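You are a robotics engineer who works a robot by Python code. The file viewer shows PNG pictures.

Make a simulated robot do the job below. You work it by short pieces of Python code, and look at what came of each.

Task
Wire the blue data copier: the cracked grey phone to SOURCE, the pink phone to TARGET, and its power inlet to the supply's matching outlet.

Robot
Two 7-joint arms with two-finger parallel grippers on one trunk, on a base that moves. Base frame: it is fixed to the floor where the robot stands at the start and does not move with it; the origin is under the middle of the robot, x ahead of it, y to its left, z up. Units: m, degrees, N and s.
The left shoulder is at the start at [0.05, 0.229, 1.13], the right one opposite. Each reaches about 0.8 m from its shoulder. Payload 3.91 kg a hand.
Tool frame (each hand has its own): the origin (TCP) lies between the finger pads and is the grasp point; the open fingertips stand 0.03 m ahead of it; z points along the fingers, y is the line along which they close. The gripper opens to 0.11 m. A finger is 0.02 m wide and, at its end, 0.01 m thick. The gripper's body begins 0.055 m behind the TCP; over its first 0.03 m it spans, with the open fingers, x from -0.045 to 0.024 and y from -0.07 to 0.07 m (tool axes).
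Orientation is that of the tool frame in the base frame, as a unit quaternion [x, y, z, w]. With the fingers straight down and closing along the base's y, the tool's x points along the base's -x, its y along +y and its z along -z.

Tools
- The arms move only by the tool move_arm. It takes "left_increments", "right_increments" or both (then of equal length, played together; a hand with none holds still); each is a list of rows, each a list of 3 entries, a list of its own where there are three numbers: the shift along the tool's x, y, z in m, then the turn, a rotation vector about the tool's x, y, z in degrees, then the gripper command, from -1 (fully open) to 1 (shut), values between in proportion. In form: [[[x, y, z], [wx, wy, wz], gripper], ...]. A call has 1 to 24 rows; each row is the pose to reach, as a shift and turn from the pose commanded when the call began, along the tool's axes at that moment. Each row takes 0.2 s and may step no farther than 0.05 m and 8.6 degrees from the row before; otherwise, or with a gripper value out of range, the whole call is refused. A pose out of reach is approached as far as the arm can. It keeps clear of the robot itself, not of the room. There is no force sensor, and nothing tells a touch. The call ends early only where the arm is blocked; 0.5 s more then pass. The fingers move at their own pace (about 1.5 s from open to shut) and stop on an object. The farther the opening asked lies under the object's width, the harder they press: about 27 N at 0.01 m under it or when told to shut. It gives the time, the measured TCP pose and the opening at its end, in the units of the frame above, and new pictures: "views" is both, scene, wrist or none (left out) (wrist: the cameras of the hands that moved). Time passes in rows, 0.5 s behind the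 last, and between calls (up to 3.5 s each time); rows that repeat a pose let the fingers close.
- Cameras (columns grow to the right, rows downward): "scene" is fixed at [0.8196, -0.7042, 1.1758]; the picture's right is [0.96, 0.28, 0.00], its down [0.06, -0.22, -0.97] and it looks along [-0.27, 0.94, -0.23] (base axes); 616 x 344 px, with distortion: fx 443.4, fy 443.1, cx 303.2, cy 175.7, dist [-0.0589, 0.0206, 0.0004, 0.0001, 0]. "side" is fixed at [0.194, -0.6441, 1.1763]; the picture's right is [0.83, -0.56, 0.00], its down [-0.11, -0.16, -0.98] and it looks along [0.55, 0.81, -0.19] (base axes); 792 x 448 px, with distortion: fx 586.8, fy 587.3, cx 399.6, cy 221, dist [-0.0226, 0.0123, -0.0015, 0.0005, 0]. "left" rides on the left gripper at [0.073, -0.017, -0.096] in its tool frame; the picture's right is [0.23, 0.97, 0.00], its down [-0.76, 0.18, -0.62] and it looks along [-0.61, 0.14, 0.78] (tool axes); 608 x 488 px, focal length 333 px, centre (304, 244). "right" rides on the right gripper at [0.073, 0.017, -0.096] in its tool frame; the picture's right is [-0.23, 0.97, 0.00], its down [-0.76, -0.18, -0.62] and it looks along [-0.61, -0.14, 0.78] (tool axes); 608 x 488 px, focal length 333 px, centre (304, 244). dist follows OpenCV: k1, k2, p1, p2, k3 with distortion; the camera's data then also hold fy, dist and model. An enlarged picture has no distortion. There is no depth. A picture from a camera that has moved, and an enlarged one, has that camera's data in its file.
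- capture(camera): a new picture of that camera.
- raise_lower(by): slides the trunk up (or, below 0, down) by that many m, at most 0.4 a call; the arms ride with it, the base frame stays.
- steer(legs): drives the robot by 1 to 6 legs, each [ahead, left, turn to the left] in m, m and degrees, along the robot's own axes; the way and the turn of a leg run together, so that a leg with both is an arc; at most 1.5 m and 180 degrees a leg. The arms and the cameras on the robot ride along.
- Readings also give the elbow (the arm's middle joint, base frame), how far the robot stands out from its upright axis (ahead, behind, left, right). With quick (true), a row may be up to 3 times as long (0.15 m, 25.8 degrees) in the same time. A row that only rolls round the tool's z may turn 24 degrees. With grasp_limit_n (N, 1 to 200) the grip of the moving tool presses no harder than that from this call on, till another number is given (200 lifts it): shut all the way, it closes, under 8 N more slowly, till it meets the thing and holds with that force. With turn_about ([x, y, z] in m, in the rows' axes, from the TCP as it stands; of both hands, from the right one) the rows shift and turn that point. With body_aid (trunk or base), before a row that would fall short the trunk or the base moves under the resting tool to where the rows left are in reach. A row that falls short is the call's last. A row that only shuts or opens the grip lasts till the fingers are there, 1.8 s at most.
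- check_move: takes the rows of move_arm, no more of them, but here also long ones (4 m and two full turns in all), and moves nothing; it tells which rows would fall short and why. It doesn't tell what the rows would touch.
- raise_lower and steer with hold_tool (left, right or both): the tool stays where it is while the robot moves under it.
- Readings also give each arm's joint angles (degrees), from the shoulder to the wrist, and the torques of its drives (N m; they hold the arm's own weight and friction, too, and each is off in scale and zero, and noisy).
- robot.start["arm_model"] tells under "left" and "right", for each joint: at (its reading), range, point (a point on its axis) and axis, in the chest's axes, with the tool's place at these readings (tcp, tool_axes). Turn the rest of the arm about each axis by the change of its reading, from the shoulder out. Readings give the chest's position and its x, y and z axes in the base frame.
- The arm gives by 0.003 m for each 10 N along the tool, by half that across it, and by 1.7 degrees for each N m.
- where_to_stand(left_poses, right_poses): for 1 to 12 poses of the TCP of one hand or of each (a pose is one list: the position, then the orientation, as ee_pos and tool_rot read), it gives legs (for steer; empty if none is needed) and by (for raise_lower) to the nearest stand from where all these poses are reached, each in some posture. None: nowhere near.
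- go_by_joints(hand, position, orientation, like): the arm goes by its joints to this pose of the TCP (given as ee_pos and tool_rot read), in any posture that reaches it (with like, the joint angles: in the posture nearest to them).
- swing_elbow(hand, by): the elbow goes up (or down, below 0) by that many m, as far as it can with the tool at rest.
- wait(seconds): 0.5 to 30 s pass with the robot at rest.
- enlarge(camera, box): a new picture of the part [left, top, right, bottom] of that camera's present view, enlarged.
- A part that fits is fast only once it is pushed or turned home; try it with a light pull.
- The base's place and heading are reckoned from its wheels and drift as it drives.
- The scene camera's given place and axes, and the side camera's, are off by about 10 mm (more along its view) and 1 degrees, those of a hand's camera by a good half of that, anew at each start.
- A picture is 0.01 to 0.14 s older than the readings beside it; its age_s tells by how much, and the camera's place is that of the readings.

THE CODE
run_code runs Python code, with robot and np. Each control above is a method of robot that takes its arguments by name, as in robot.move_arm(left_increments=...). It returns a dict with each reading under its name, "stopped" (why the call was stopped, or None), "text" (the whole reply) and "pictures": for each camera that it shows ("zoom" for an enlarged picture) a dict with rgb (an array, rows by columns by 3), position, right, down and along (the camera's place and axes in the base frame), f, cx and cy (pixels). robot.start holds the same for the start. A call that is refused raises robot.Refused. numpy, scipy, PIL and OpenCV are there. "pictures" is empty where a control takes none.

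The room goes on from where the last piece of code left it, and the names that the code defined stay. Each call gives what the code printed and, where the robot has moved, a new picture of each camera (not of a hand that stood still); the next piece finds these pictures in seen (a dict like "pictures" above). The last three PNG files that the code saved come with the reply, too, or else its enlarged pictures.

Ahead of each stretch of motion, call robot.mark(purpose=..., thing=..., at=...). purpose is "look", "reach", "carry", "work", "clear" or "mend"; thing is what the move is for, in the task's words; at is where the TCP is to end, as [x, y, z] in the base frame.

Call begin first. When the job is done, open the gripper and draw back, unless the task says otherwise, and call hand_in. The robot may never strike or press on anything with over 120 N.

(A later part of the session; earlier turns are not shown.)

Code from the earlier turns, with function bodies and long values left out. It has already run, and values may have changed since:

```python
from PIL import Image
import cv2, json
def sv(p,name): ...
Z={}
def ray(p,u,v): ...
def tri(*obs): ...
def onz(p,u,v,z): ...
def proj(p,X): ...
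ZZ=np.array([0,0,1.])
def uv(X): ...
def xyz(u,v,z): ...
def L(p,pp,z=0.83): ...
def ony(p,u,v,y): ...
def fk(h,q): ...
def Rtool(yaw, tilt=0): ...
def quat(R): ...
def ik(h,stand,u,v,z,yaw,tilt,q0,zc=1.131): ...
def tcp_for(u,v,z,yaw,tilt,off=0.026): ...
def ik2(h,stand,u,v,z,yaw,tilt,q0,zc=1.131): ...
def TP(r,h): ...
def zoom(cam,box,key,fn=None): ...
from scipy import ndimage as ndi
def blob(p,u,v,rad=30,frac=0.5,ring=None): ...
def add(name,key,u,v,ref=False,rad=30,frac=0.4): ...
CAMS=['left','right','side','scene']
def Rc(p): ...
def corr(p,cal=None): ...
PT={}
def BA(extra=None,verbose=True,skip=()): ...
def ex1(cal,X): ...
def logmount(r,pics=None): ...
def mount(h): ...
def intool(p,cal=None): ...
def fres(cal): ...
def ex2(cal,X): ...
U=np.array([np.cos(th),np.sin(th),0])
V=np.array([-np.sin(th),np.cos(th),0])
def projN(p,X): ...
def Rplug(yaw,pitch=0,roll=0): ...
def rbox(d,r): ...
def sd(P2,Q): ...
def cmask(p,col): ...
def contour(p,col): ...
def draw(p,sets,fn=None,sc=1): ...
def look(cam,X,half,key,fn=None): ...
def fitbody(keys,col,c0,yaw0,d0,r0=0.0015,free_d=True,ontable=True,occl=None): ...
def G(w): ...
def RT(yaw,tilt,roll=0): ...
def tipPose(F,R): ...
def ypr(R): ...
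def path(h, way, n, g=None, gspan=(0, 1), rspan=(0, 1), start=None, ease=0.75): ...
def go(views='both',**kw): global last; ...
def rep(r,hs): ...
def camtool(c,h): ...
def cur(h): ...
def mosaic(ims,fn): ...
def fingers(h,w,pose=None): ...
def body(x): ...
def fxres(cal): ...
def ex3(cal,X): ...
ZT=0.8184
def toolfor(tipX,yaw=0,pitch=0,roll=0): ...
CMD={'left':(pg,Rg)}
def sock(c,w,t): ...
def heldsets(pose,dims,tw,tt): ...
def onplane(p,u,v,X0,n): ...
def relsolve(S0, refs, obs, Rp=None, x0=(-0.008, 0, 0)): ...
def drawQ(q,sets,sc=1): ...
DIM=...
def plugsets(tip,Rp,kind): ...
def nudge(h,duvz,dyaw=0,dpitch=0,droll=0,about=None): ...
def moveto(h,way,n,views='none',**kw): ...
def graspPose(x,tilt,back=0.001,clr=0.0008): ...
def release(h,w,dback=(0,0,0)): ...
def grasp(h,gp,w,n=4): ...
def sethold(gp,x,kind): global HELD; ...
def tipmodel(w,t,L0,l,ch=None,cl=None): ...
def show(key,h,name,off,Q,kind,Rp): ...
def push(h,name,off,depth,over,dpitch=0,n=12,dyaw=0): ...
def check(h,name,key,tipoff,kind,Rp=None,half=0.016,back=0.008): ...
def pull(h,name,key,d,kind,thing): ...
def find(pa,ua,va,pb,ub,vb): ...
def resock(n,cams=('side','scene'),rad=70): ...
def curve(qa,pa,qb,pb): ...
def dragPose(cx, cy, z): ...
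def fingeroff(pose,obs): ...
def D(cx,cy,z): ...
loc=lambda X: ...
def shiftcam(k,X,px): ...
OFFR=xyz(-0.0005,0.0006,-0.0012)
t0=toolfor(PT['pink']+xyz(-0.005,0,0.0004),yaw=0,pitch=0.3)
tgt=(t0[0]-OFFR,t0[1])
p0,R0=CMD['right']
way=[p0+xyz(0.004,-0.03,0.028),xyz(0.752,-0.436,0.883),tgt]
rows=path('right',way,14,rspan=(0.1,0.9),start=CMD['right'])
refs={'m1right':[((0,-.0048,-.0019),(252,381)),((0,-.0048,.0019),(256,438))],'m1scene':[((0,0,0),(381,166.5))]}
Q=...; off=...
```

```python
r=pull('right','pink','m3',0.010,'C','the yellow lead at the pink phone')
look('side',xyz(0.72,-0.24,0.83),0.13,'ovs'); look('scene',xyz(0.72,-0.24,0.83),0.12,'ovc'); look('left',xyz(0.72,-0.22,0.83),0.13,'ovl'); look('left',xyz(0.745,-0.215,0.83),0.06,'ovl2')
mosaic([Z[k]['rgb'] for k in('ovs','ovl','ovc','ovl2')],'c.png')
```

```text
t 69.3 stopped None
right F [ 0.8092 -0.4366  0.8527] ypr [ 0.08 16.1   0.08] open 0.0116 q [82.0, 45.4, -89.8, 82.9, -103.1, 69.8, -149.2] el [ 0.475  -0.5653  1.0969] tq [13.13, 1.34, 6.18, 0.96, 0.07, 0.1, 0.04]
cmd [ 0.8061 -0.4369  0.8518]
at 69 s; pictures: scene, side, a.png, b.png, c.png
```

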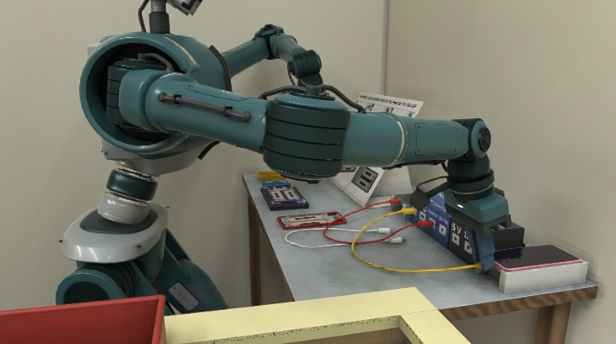

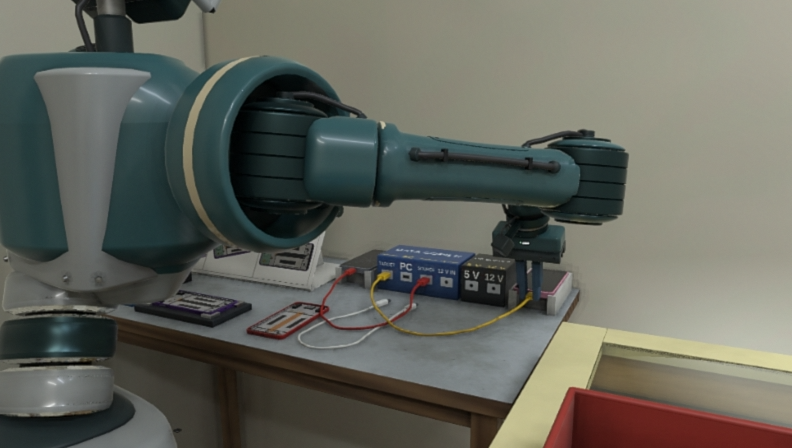

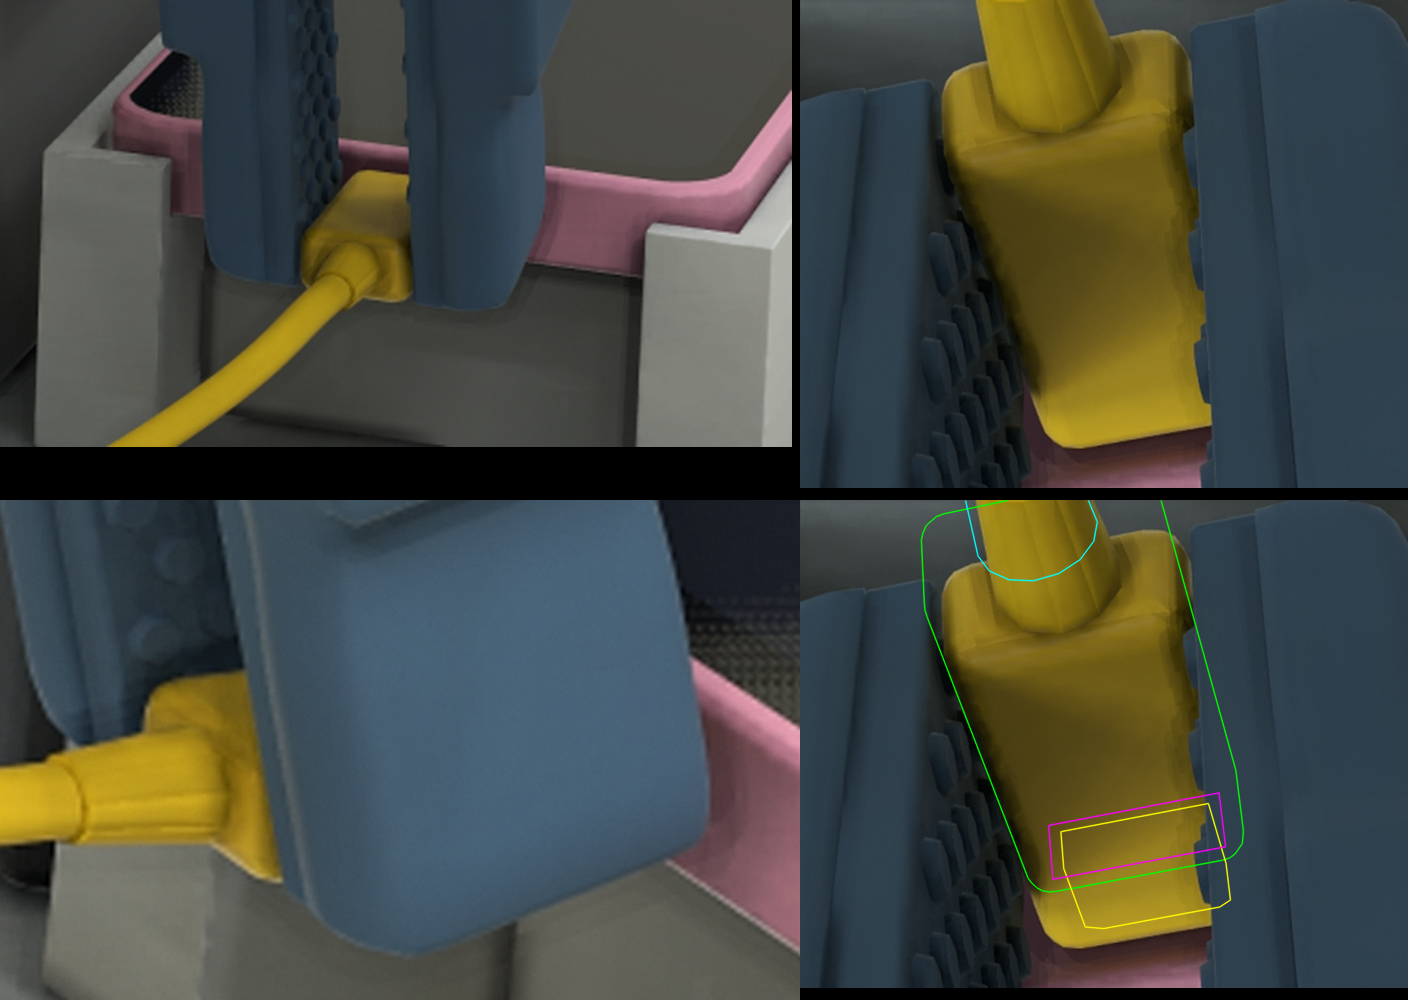

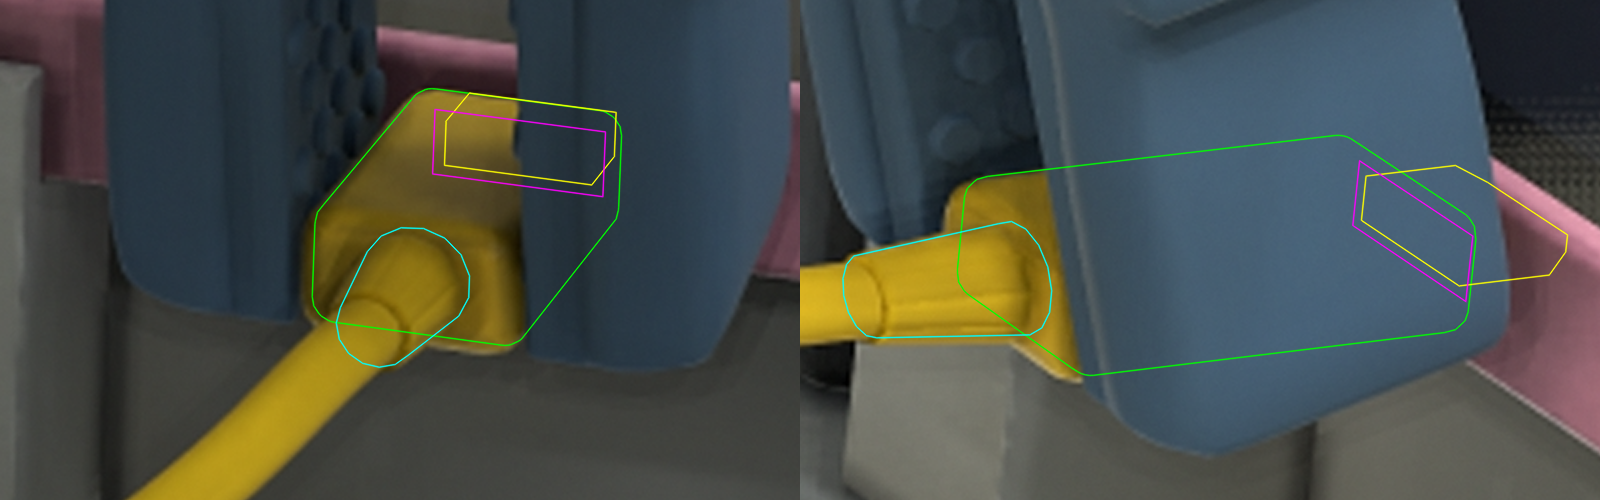

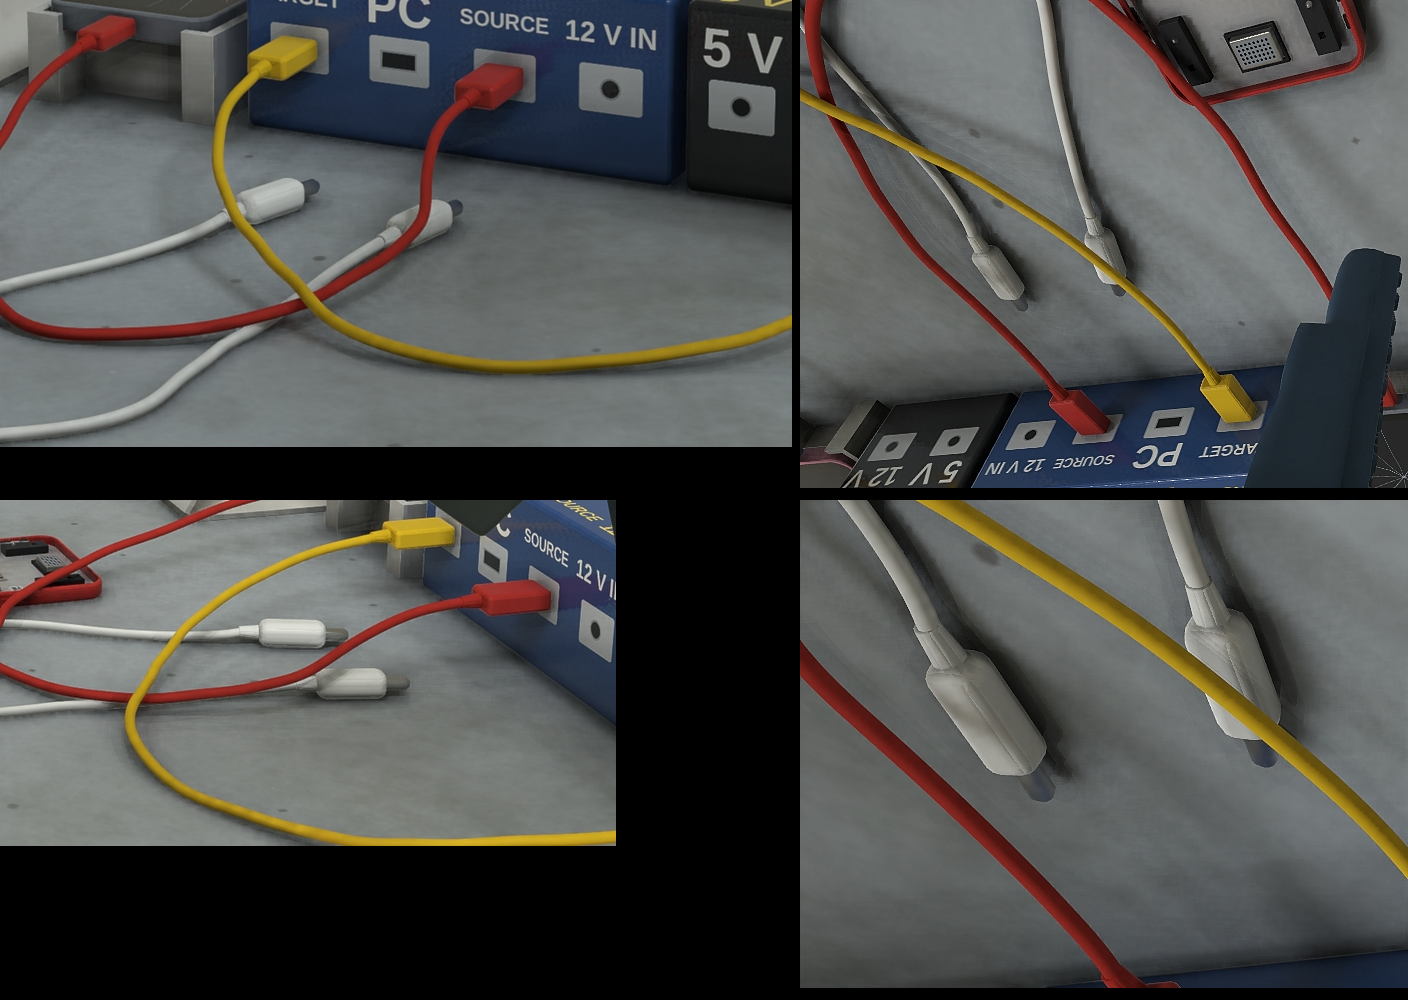

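```python
Xw1=find('ovs',273,199,'ovc',292,133); Xw2=find('ovs',420,223,'ovc',351,184); print(uv(Xw1),uv(Xw2))
for n,X in (('w1',Xw1),('w2',Xw2)):
    for cam in ('side','left','scene'): look(cam,X,0.03,n+cam)
    mosaic([Z[n+c]['rgb'] for c in('side','left','scene')],n+'.png')
from skimage.morphology import skeletonize
```

```text
[ 0.7369 -0.1852  0.8245] [ 0.7385 -0.2403  0.8235]
Traceback (most recent call last):
  File "code63", line 6, in <module>
    from skimage.morphology import skeletonize
ModuleNotFoundError: No module named 'skimage'
at 69 s; pictures: w1.png, w2.png
```

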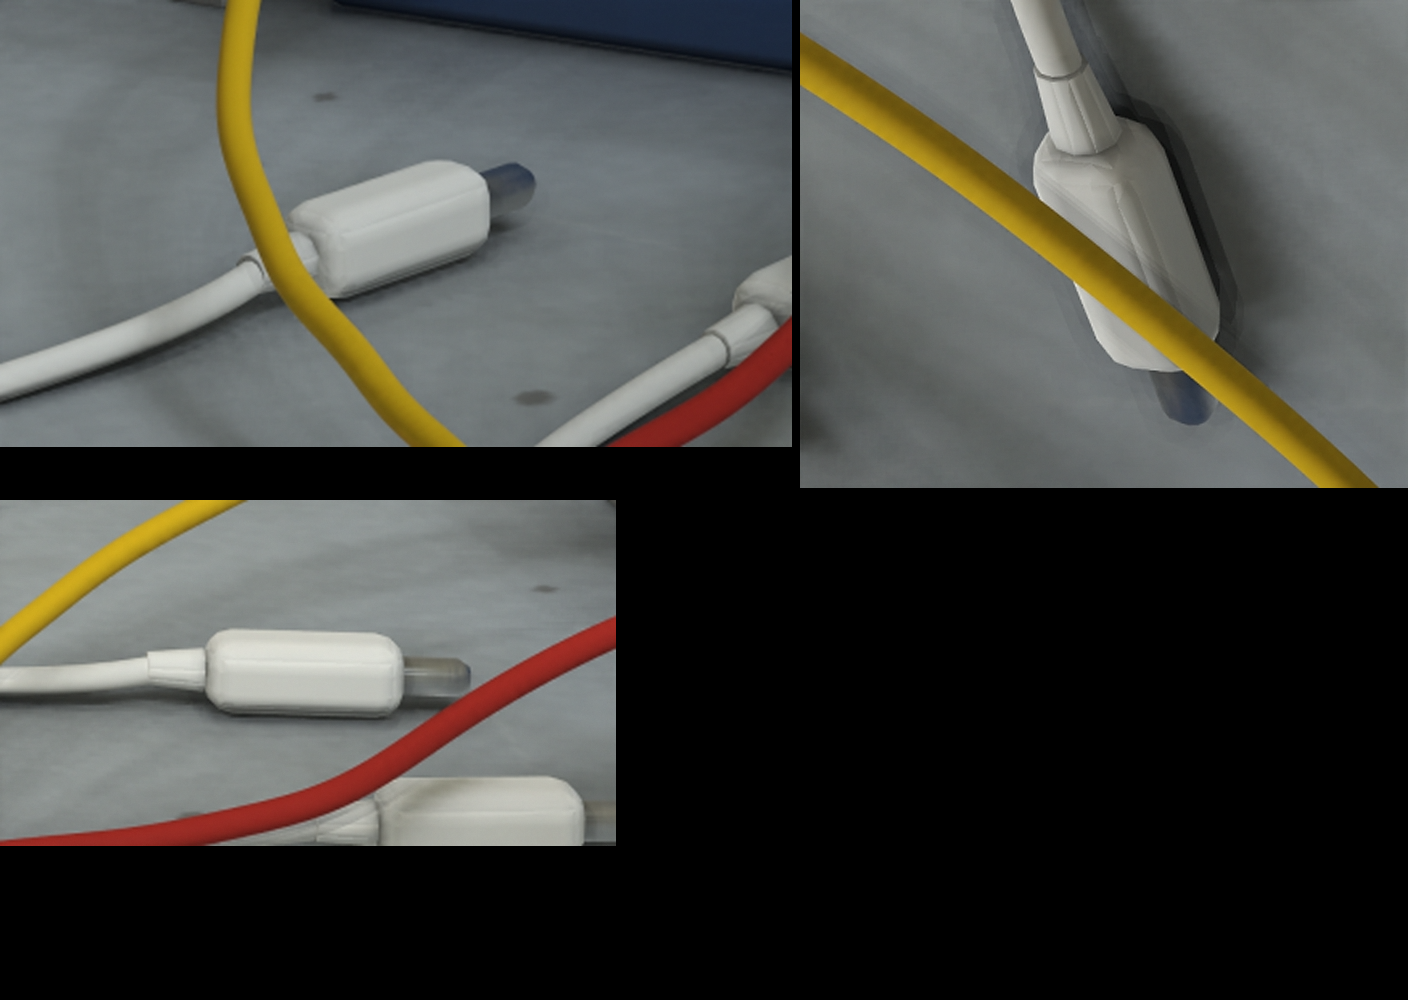

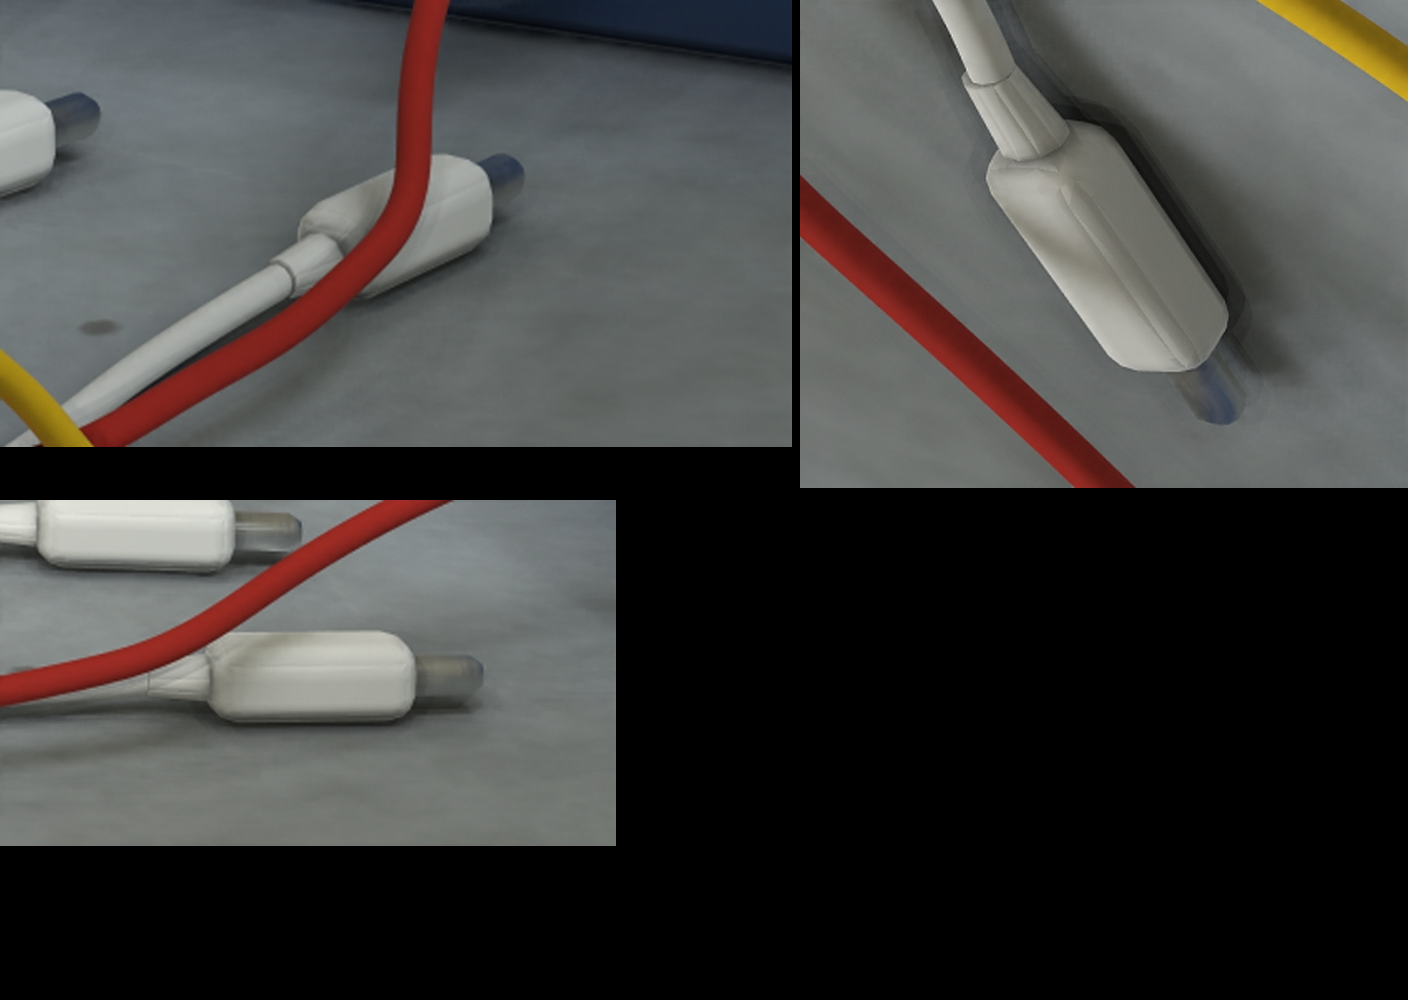

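```python
WP={}
for n,tip,front,rear,boot in [('w1',[(527,184),(469,177)],[(403,175)],[(207,170)],[(250,274),(148,168)]),('w2',[(515,173),(481,174)],[(414,175)],[(211,176)],[(284,277),(148,180)])]:
    qs,qc=corr(Z[n+'side']),corr(Z[n+'scene'])
    T,e1=tri((qs,*tip[0]),(qc,*tip[1])); B,e2=tri((qs,*boot[0]),(qc,*boot[1])); a=(T-B)/np.linalg.norm(T-B)
    def along(px):
        o,d=ray(qc,*px); A=np.c_[a,-d]; return np.linalg.lstsq(A,o-B,rcond=None)[0][0]
    sf,sr=along(front[0]),along(rear[0]); au=uv(a); yaw=np.degrees(np.arctan2(au[1],au[0])); pit=np.degrees(np.arcsin(au[2]))
    c=B+a*(sf+sr)/2; WP[n]=np.r_[c,yaw,pit,0,sf-sr,.0105,.0105,.003]
    print(n,'tip',uv(T),'boot',uv(B),np.round(e1+e2,4),'len',np.linalg.norm(T-B),'front',sf,'rear',sr,'centre',uv(c),yaw,pit)
    print('height px->mm',88*np.linalg.norm(c-qc['position'])/qc['f']*1000,'nose',50*np.linalg.norm(c-qc['position'])/qc['f']*1000)
def ridge(p,col):
    m=cmask(p,col).astype(np.uint8); dt=cv2.distanceTransform(m,cv2.DIST_L2,5); mx=ndi.maximum_filter(dt,3); ys,xs=np.nonzero((dt>=mx-0.3)&(dt>1.8)); return np.c_[xs,ys].astype(float)
from scipy.spatial import cKDTree
def cable3d(col,ka,others):
    qa=corr(Z[ka]); A=ridge(Z[ka],col)[::3]; T=[(corr(Z[k]),cKDTree(ridge(Z[k],col))) for k in others]; zs=np.arange(0.819,0.858,0.0003); out=[]
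    for a in A:
        o,d=ray(qa,*a); P=o+np.outer((zs-o[2])/d[2],d); e=sum((t.query(projN(q,P))[0]*np.linalg.norm(P[0]-q['position'])/q['f']*1000)**2 for q,t in T); k=np.argmin(e)
        if e[k]<4: out.append(uv(P[k]))
    return np.array(out)
CR=cable3d('r','ovc',['ovs','ovl']); CY=cable3d('y','ovc',['ovs','ovl'])
def topview(items,fn,u0=0.63,u1=0.83,v0=-0.40,v1=-0.12,s=4500):
    im=np.full((int((u1-u0)*s),int((v1-v0)*s),3),235,np.uint8); f=lambda P:(int((v1-P[1])*s),int((u1-P[0])*s))
    for g in np.arange(0.6,0.85,0.01): cv2.line(im,f((g,v0)),f((g,v1)),(205,205,205),1); cv2.putText(im,'%.2f'%g,f((g,v1)),0,0.4,(0,0,0))
    for g in np.arange(-0.45,-0.05,0.01): cv2.line(im,f((u0,g)),f((u1,g)),(205,205,205),1); cv2.putText(im,'%d'%round(g*100),f((u0+0.002,g)),0,0.4,(0,0,0))
    for P,col,kind in items:
        if kind=='pts':
            lastp=None
            for p in P:
                cv2.circle(im,f(p),8,col,-1)
            for p in P:
                if lastp is None or min(np.linalg.norm(np.array(lastp)[:,:2]-p[:2],axis=1))>0.012:
                    lastp=(lastp or [])+[p]; cv2.putText(im,'%d'%round((p[2]-ZT)*1000),(f(p)[0]+10,f(p)[1]),0,0.45,(0,0,0))
        else:
            Q=np.array([f(uv(p)) for p in P]); cv2.polylines(im,[cv2.convexHull(Q)],True,col,2)
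    Image.fromarray(im).save(fn)
def fingerboxes(pose,w):
    p,R=pose; out=[]
    for s in(-1,1):
        out.append((np.array([[a,s*(w/2+b),c] for a in(-.01,.01) for b in(0,.01) for c in(.03,.008)])@R.T+p,(0,0,255),'hull'))
        out.append((np.array([[a,s*(w/2+b),c] for a in(-.01,.01) for b in(0,.015) for c in(.008,-.005)])@R.T+p,(120,160,255),'hull'))
    return out
it=[(CR,(220,60,60),'pts'),(CY,(220,190,0),'pts')]
for n in WP: it+=[(body(WP[n]),(0,0,0),'hull')]+fingerboxes(graspPose(WP[n],10),0.018)
topview(it,'a.png')
```

```text
w1 tip [ 0.7596 -0.1907  0.8232] boot [ 0.7171 -0.1764  0.8235] [0.0002 0.0002 0.0001 0.0001] len 0.04483769874363085 front 0.03566211249972422 rear 0.00826899389009006 centre [ 0.7379 -0.1834  0.8234] -18.54233287025378 -0.32954319947981153
height px->mm 12.750797244581182 nose 7.244771161693854
w2 tip [ 0.7609 -0.245   0.8233] boot [ 0.717  -0.2363  0.8236] [0.     0.     0.0002 0.0002] len 0.044742130149599664 front 0.035729169277540974 rear 0.00844496417536549 centre [ 0.7387 -0.2406  0.8235] -11.245245930761042 -0.40309004868697906
height px->mm 12.122911077239296 nose 6.888017657522327
at 69 s; pictures: a.png
```

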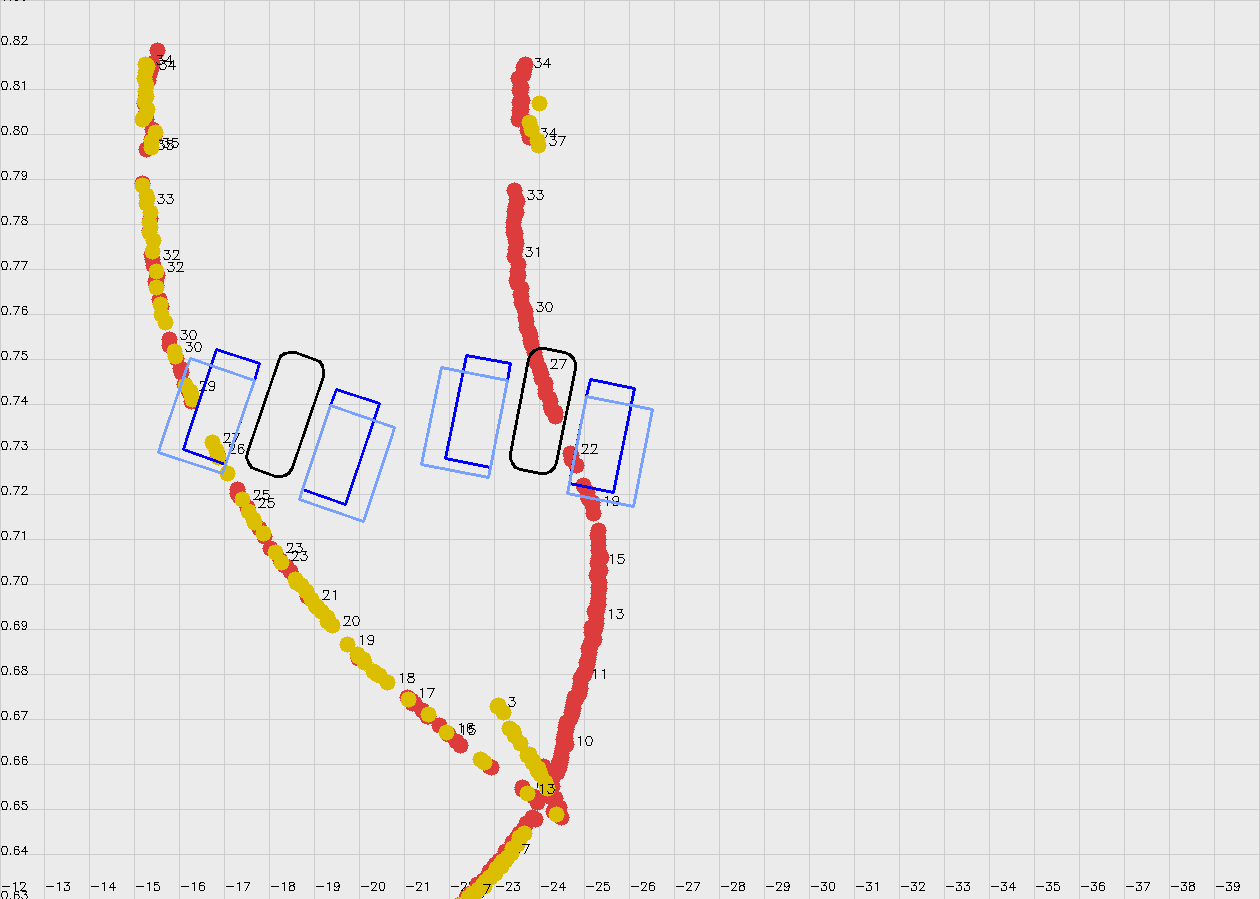

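```python
DIM['W']=dict(d=[.0273,.0105,.0105],tw=.0055,tt=.0055,l=.009,sw=.0067,st=.0067)
p0,R0=CMD['right']
robot.mark(purpose='clear',thing='small plug of the yellow lead in the pink phone',at=list(map(float,p0)))
release('right',0.022)
x=WP['w2']; Rp=Rplug(x[3]); W=0.018
gp0=graspPose(x,12,back=0.0015,clr=0.001); gp=(gp0[0]-OFFR,gp0[1])
pre=(gp[0]+ZZ*0.0130,gp[1]); side_=pre[0]-Rp[:,1]*0.037
rows=path('right',[p0+ZZ*0.04-U*0.015,xyz(0.75,-0.35,0.925),side_+ZZ*0.035-Rp[:,1]*0.004,(side_+ZZ*0.001,gp[1])],14,g=G(W),gspan=(0.3,0.6),rspan=(0.15,0.85),start=CMD['right'],ease=0.6)
for s in (0.1,0.28,0.5,0.72,0.9,1.0): rows.append([list(map(float,R0.T@(side_+(pre[0]-side_)*s-p0))),rows[-1][1],G(W)])
print(np.array([uv(p0+R0@np.array(q[0])) for q in rows])); print(robot.check_move(right_increments=rows)['text'])
robot.mark(purpose='reach',thing='plug of the white power lead, for the 12 V outlet',at=list(map(float,gp[0])))
r=go(right=rows); CMD['right']=pre
for cam in CAMS: look(cam,x[:3]+ZZ*0.008,0.04,'n1'+cam)
fg=fingers('right',W,(pre[0]+OFFR,pre[1]))
def body(x): return rbox(x[6:9],x[9])@Rplug(*x[3:6]).T+x[:3]
mosaic([draw(Z['n1'+c],[(body(x),(0,255,0),'hull')]+fg) for c in('side','right','scene','left')],'a.png')
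```

```text
t 69.8 stopped None
right F [ 0.8054 -0.4362  0.8516] ypr [ 0.03 15.53  0.24] open 0.0225 q [82.0, 45.4, -89.7, 82.9, -102.8, 70.1, -149.3] el [ 0.4767 -0.5631  1.1003] tq [14.78, -0.28, 6.65, 0.43, 0.01, -0.13, -0.1]
[[ 0.7947 -0.4365  0.8885]
 [ 0.7898 -0.4339  0.8992]
 [ 0.7831 -0.4268  0.9105]
 [ 0.7753 -0.4139  0.9189]
 [ 0.7677 -0.3968  0.9226]
 [ 0.7605 -0.3778  0.9231]
 [ 0.7531 -0.3582  0.922 ]
 [ 0.7458 -0.3388  0.9191]
 [ 0.7388 -0.3203  0.9143]
 [ 0.7326 -0.3036  0.9074]
 [ 0.7279 -0.2902  0.8974]
 [ 0.7253 -0.2816  0.8854]
 [ 0.7244 -0.2775  0.8742]
 [ 0.7244 -0.276   0.8659]
 [ 0.7251 -0.2723  0.8649]
 [ 0.7264 -0.2658  0.8649]
 [ 0.728  -0.2578  0.8649]
 [ 0.7296 -0.2498  0.8649]
 [ 0.7309 -0.2433  0.8649]
 [ 0.7316 -0.2397  0.8649]]
every row is in reach
t 74.1 stopped None
right F [ 0.7387 -0.2406  0.835 ] ypr [-11.13  11.99  -0.01] open 0.0183 q [83.0, 26.9, -94.8, 98.5, -109.1, 80.1, -103.7] el [ 0.5437 -0.4855  1.0894] tq [13.32, -1.11, 6.76, 0.8, 0.01, -0.13, 0.02]
   by cam F [ 0.7379 -0.2411  0.8373] [-11.18  11.89   0.  ]
at 74 s; pictures: scene, right, side, a.png
```

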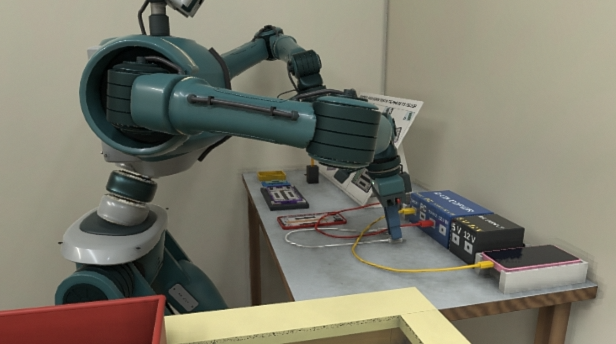

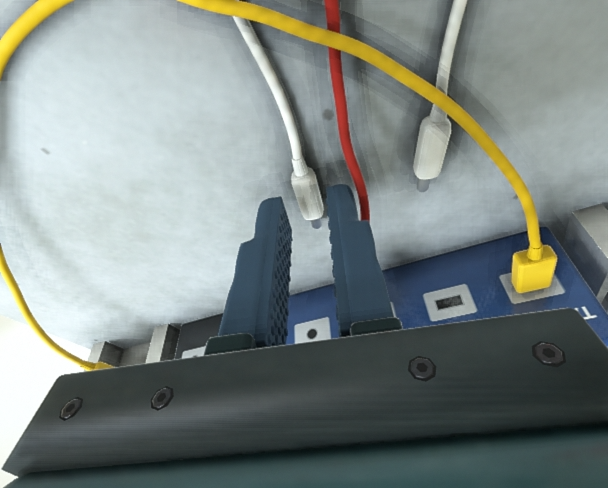

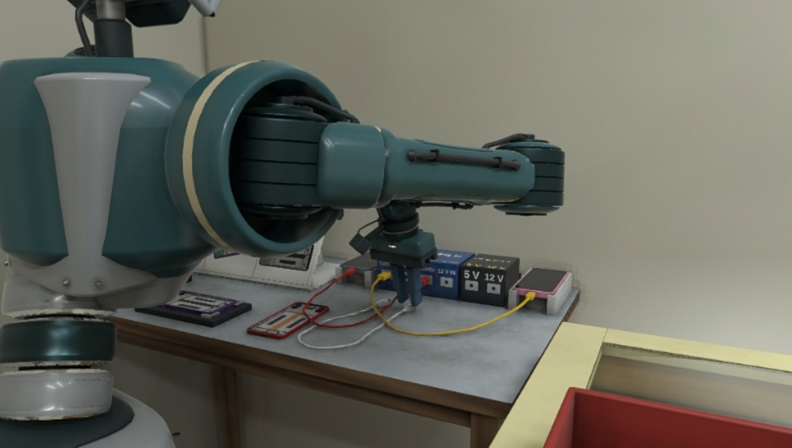

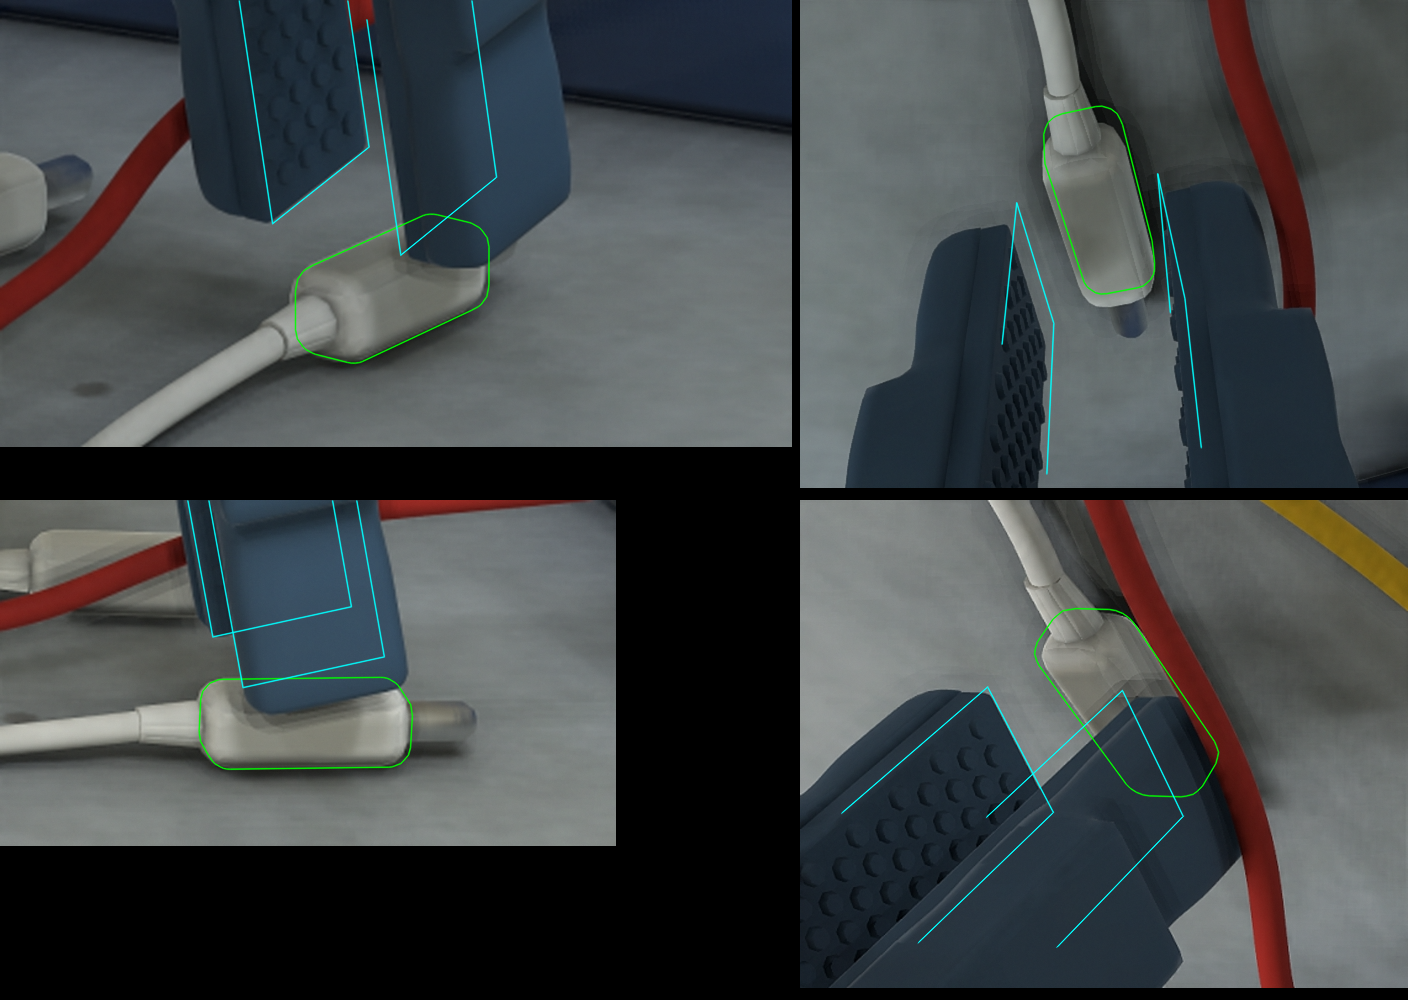

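```python
r=grasp('right',gp,W,3); sethold(gp0,x,'W')
def tipmodel(w,t,L0,l,ch=None,cl=None):
    if abs(w-t)<1e-6: return np.array([[xx,rr*np.cos(a),rr*np.sin(a)] for xx,rr in((L0,w/2),(L0+l-0.0015,w/2),(L0+l,w/2-0.001)) for a in np.linspace(0,6.283,24)])
    ch=ch or (0.0008 if w<0.01 else 0.0011); cl=cl or (0.0015 if w<0.01 else 0.002)
    return np.array([[xx,sy*(w/2-d),sz*(t/2-d)] for xx,d in((L0,0),(L0+l-cl,0),(L0+l,ch)) for sy in(-1,1) for sz in(-1,1)])
def sock(c,w,t):
    if abs(w-t)<1e-6: return np.array([c+V*np.cos(a)*w/2+ZZ*np.sin(a)*t/2 for a in np.linspace(0,6.283,30)])
    return np.array([c+V*a*w/2+ZZ*b*t/2 for a,b in((-1,-1),(1,-1),(1,1),(-1,1))])
_rbox=rbox
def rbox(d,r): return _rbox(d,0.003 if abs(d[1]-d[2])<1e-6 else r)
for cam in ('right','side','scene'): look(cam,x[:3]+ZZ*0.003,0.03,'h5'+cam)
fg=fingers('right',r['right_opening'],gp0)
mosaic([draw(Z['h5'+c],heldsets(gp0,DIM['W']['d'],.0055,.0055)+fg) for c in('side','right','scene')],'a.png')
XV=resock('12V',rad=60)
```

```text
t 75.5 stopped None
right F [ 0.7372 -0.2413  0.8237] ypr [-11.14  12.     0.1 ] open 0.0099 q [81.8, 26.9, -95.5, 98.0, -110.3, 78.8, -103.7] el [ 0.539  -0.49    1.0809] tq [13.57, -0.29, 6.56, 0.91, -0.2, -0.09, -0.01]
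12V [ 0.822  -0.3668  0.8513] moved [ 0.2183 -0.1032 -0.2643] [0.0718 0.0718]
at 76 s; pictures: scene, right, side, a.png
```

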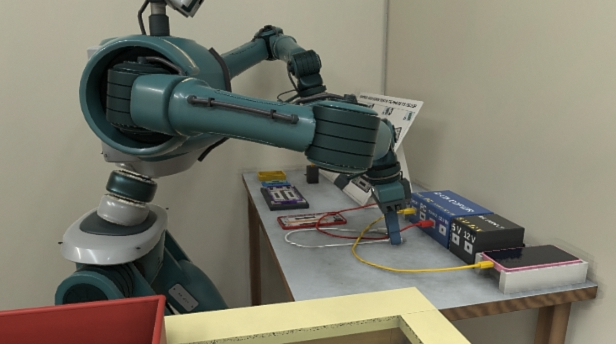

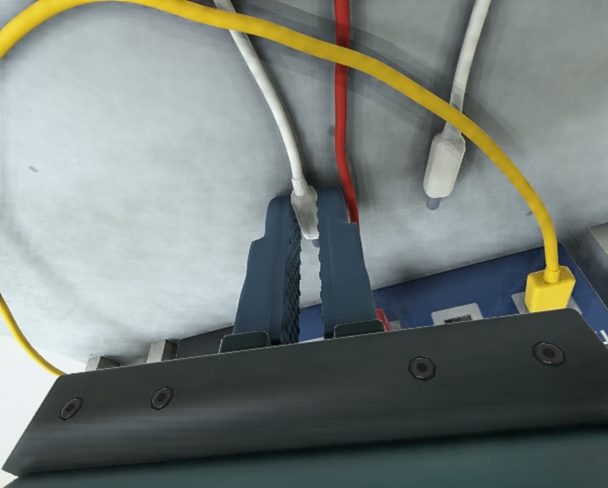

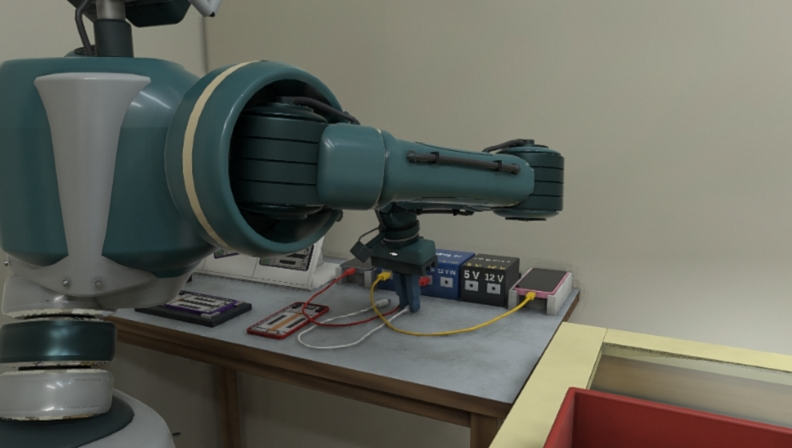

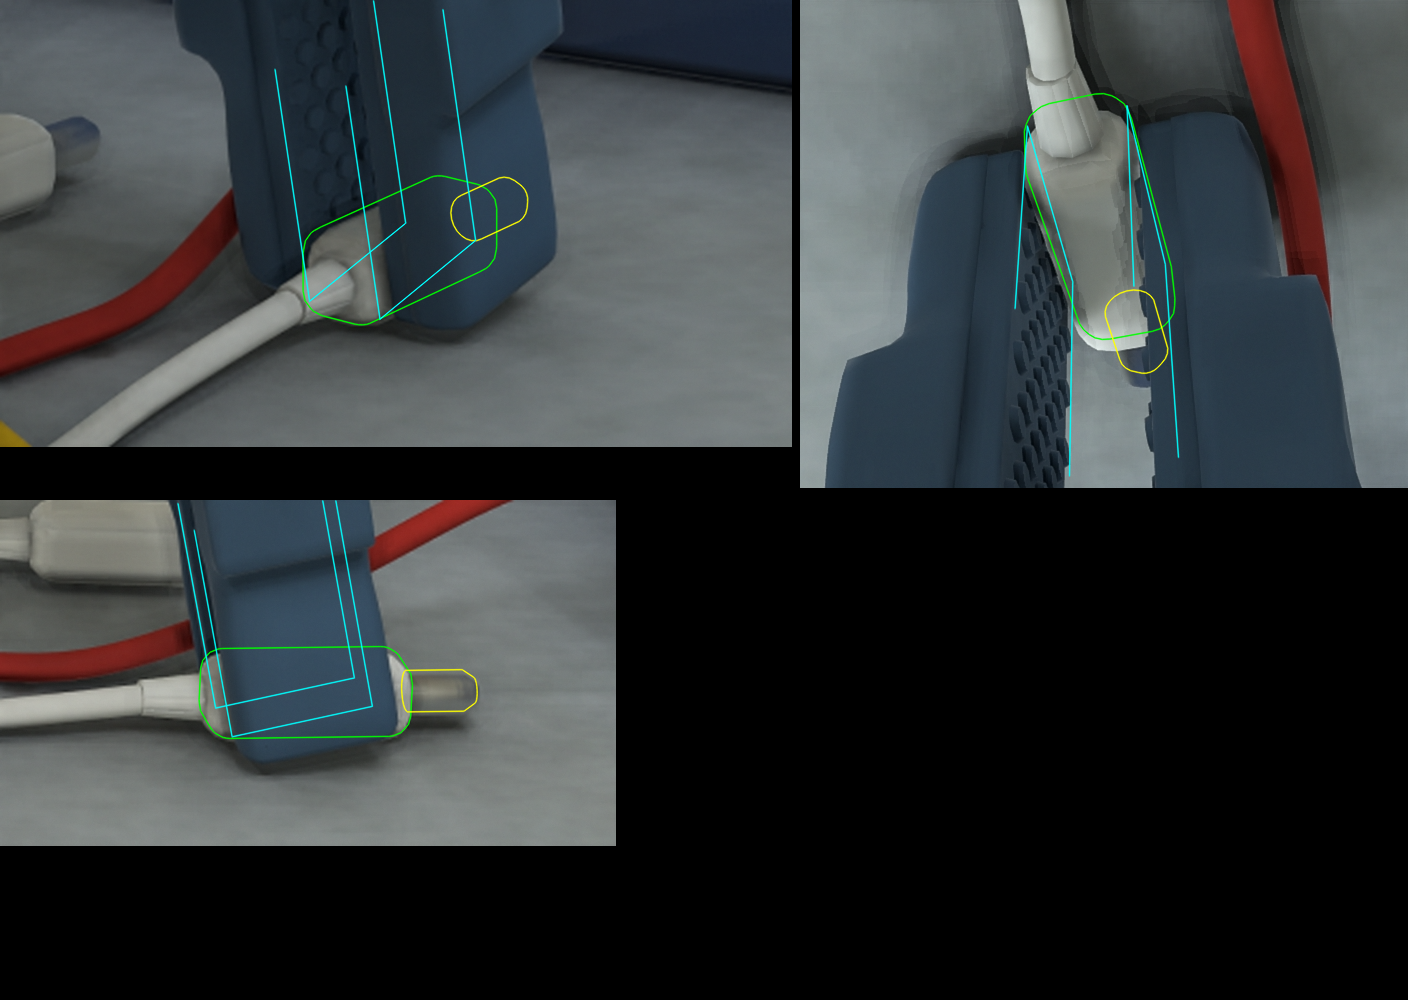

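```python
PT['12V']=XV
t0=toolfor(PT['12V']+xyz(-0.005,0.0003,0.0003),yaw=0,pitch=0.5); tgt=(t0[0]-OFFR,t0[1]); p0,R0=CMD['right']
robot.mark(purpose='carry',thing='plug of the white power lead to the 12 V outlet of the supply',at=list(map(float,tgt[0])))
way=[p0+xyz(0.004,-0.035,0.012),xyz(0.752,-0.366,0.882),tgt]
rows=path('right',way,13,rspan=(0.4,0.95),start=CMD['right']); print(robot.check_move(right_increments=rows)['text'])
r=go(right=rows); CMD['right']=tgt
check('right','12V','o1',(-0.005,0,0),'W')
```

```text
every row is in reach
t 78.7 stopped None
right F [ 0.7924 -0.3658  0.8513] ypr [ 0.09 12.84 -0.  ] open 0.0098 q [84.4, 39.2, -92.7, 87.2, -102.6, 73.7, -138.9] el [ 0.5013 -0.5411  1.0996] tq [14.21, 0.57, 6.44, 0.77, -0.08, -0.15, 0.04]
   by cam F [ 0.7934 -0.3669  0.8523] [-0.07 12.83  0.08]
at 79 s; pictures: scene, right, side, a.png, b.png
```

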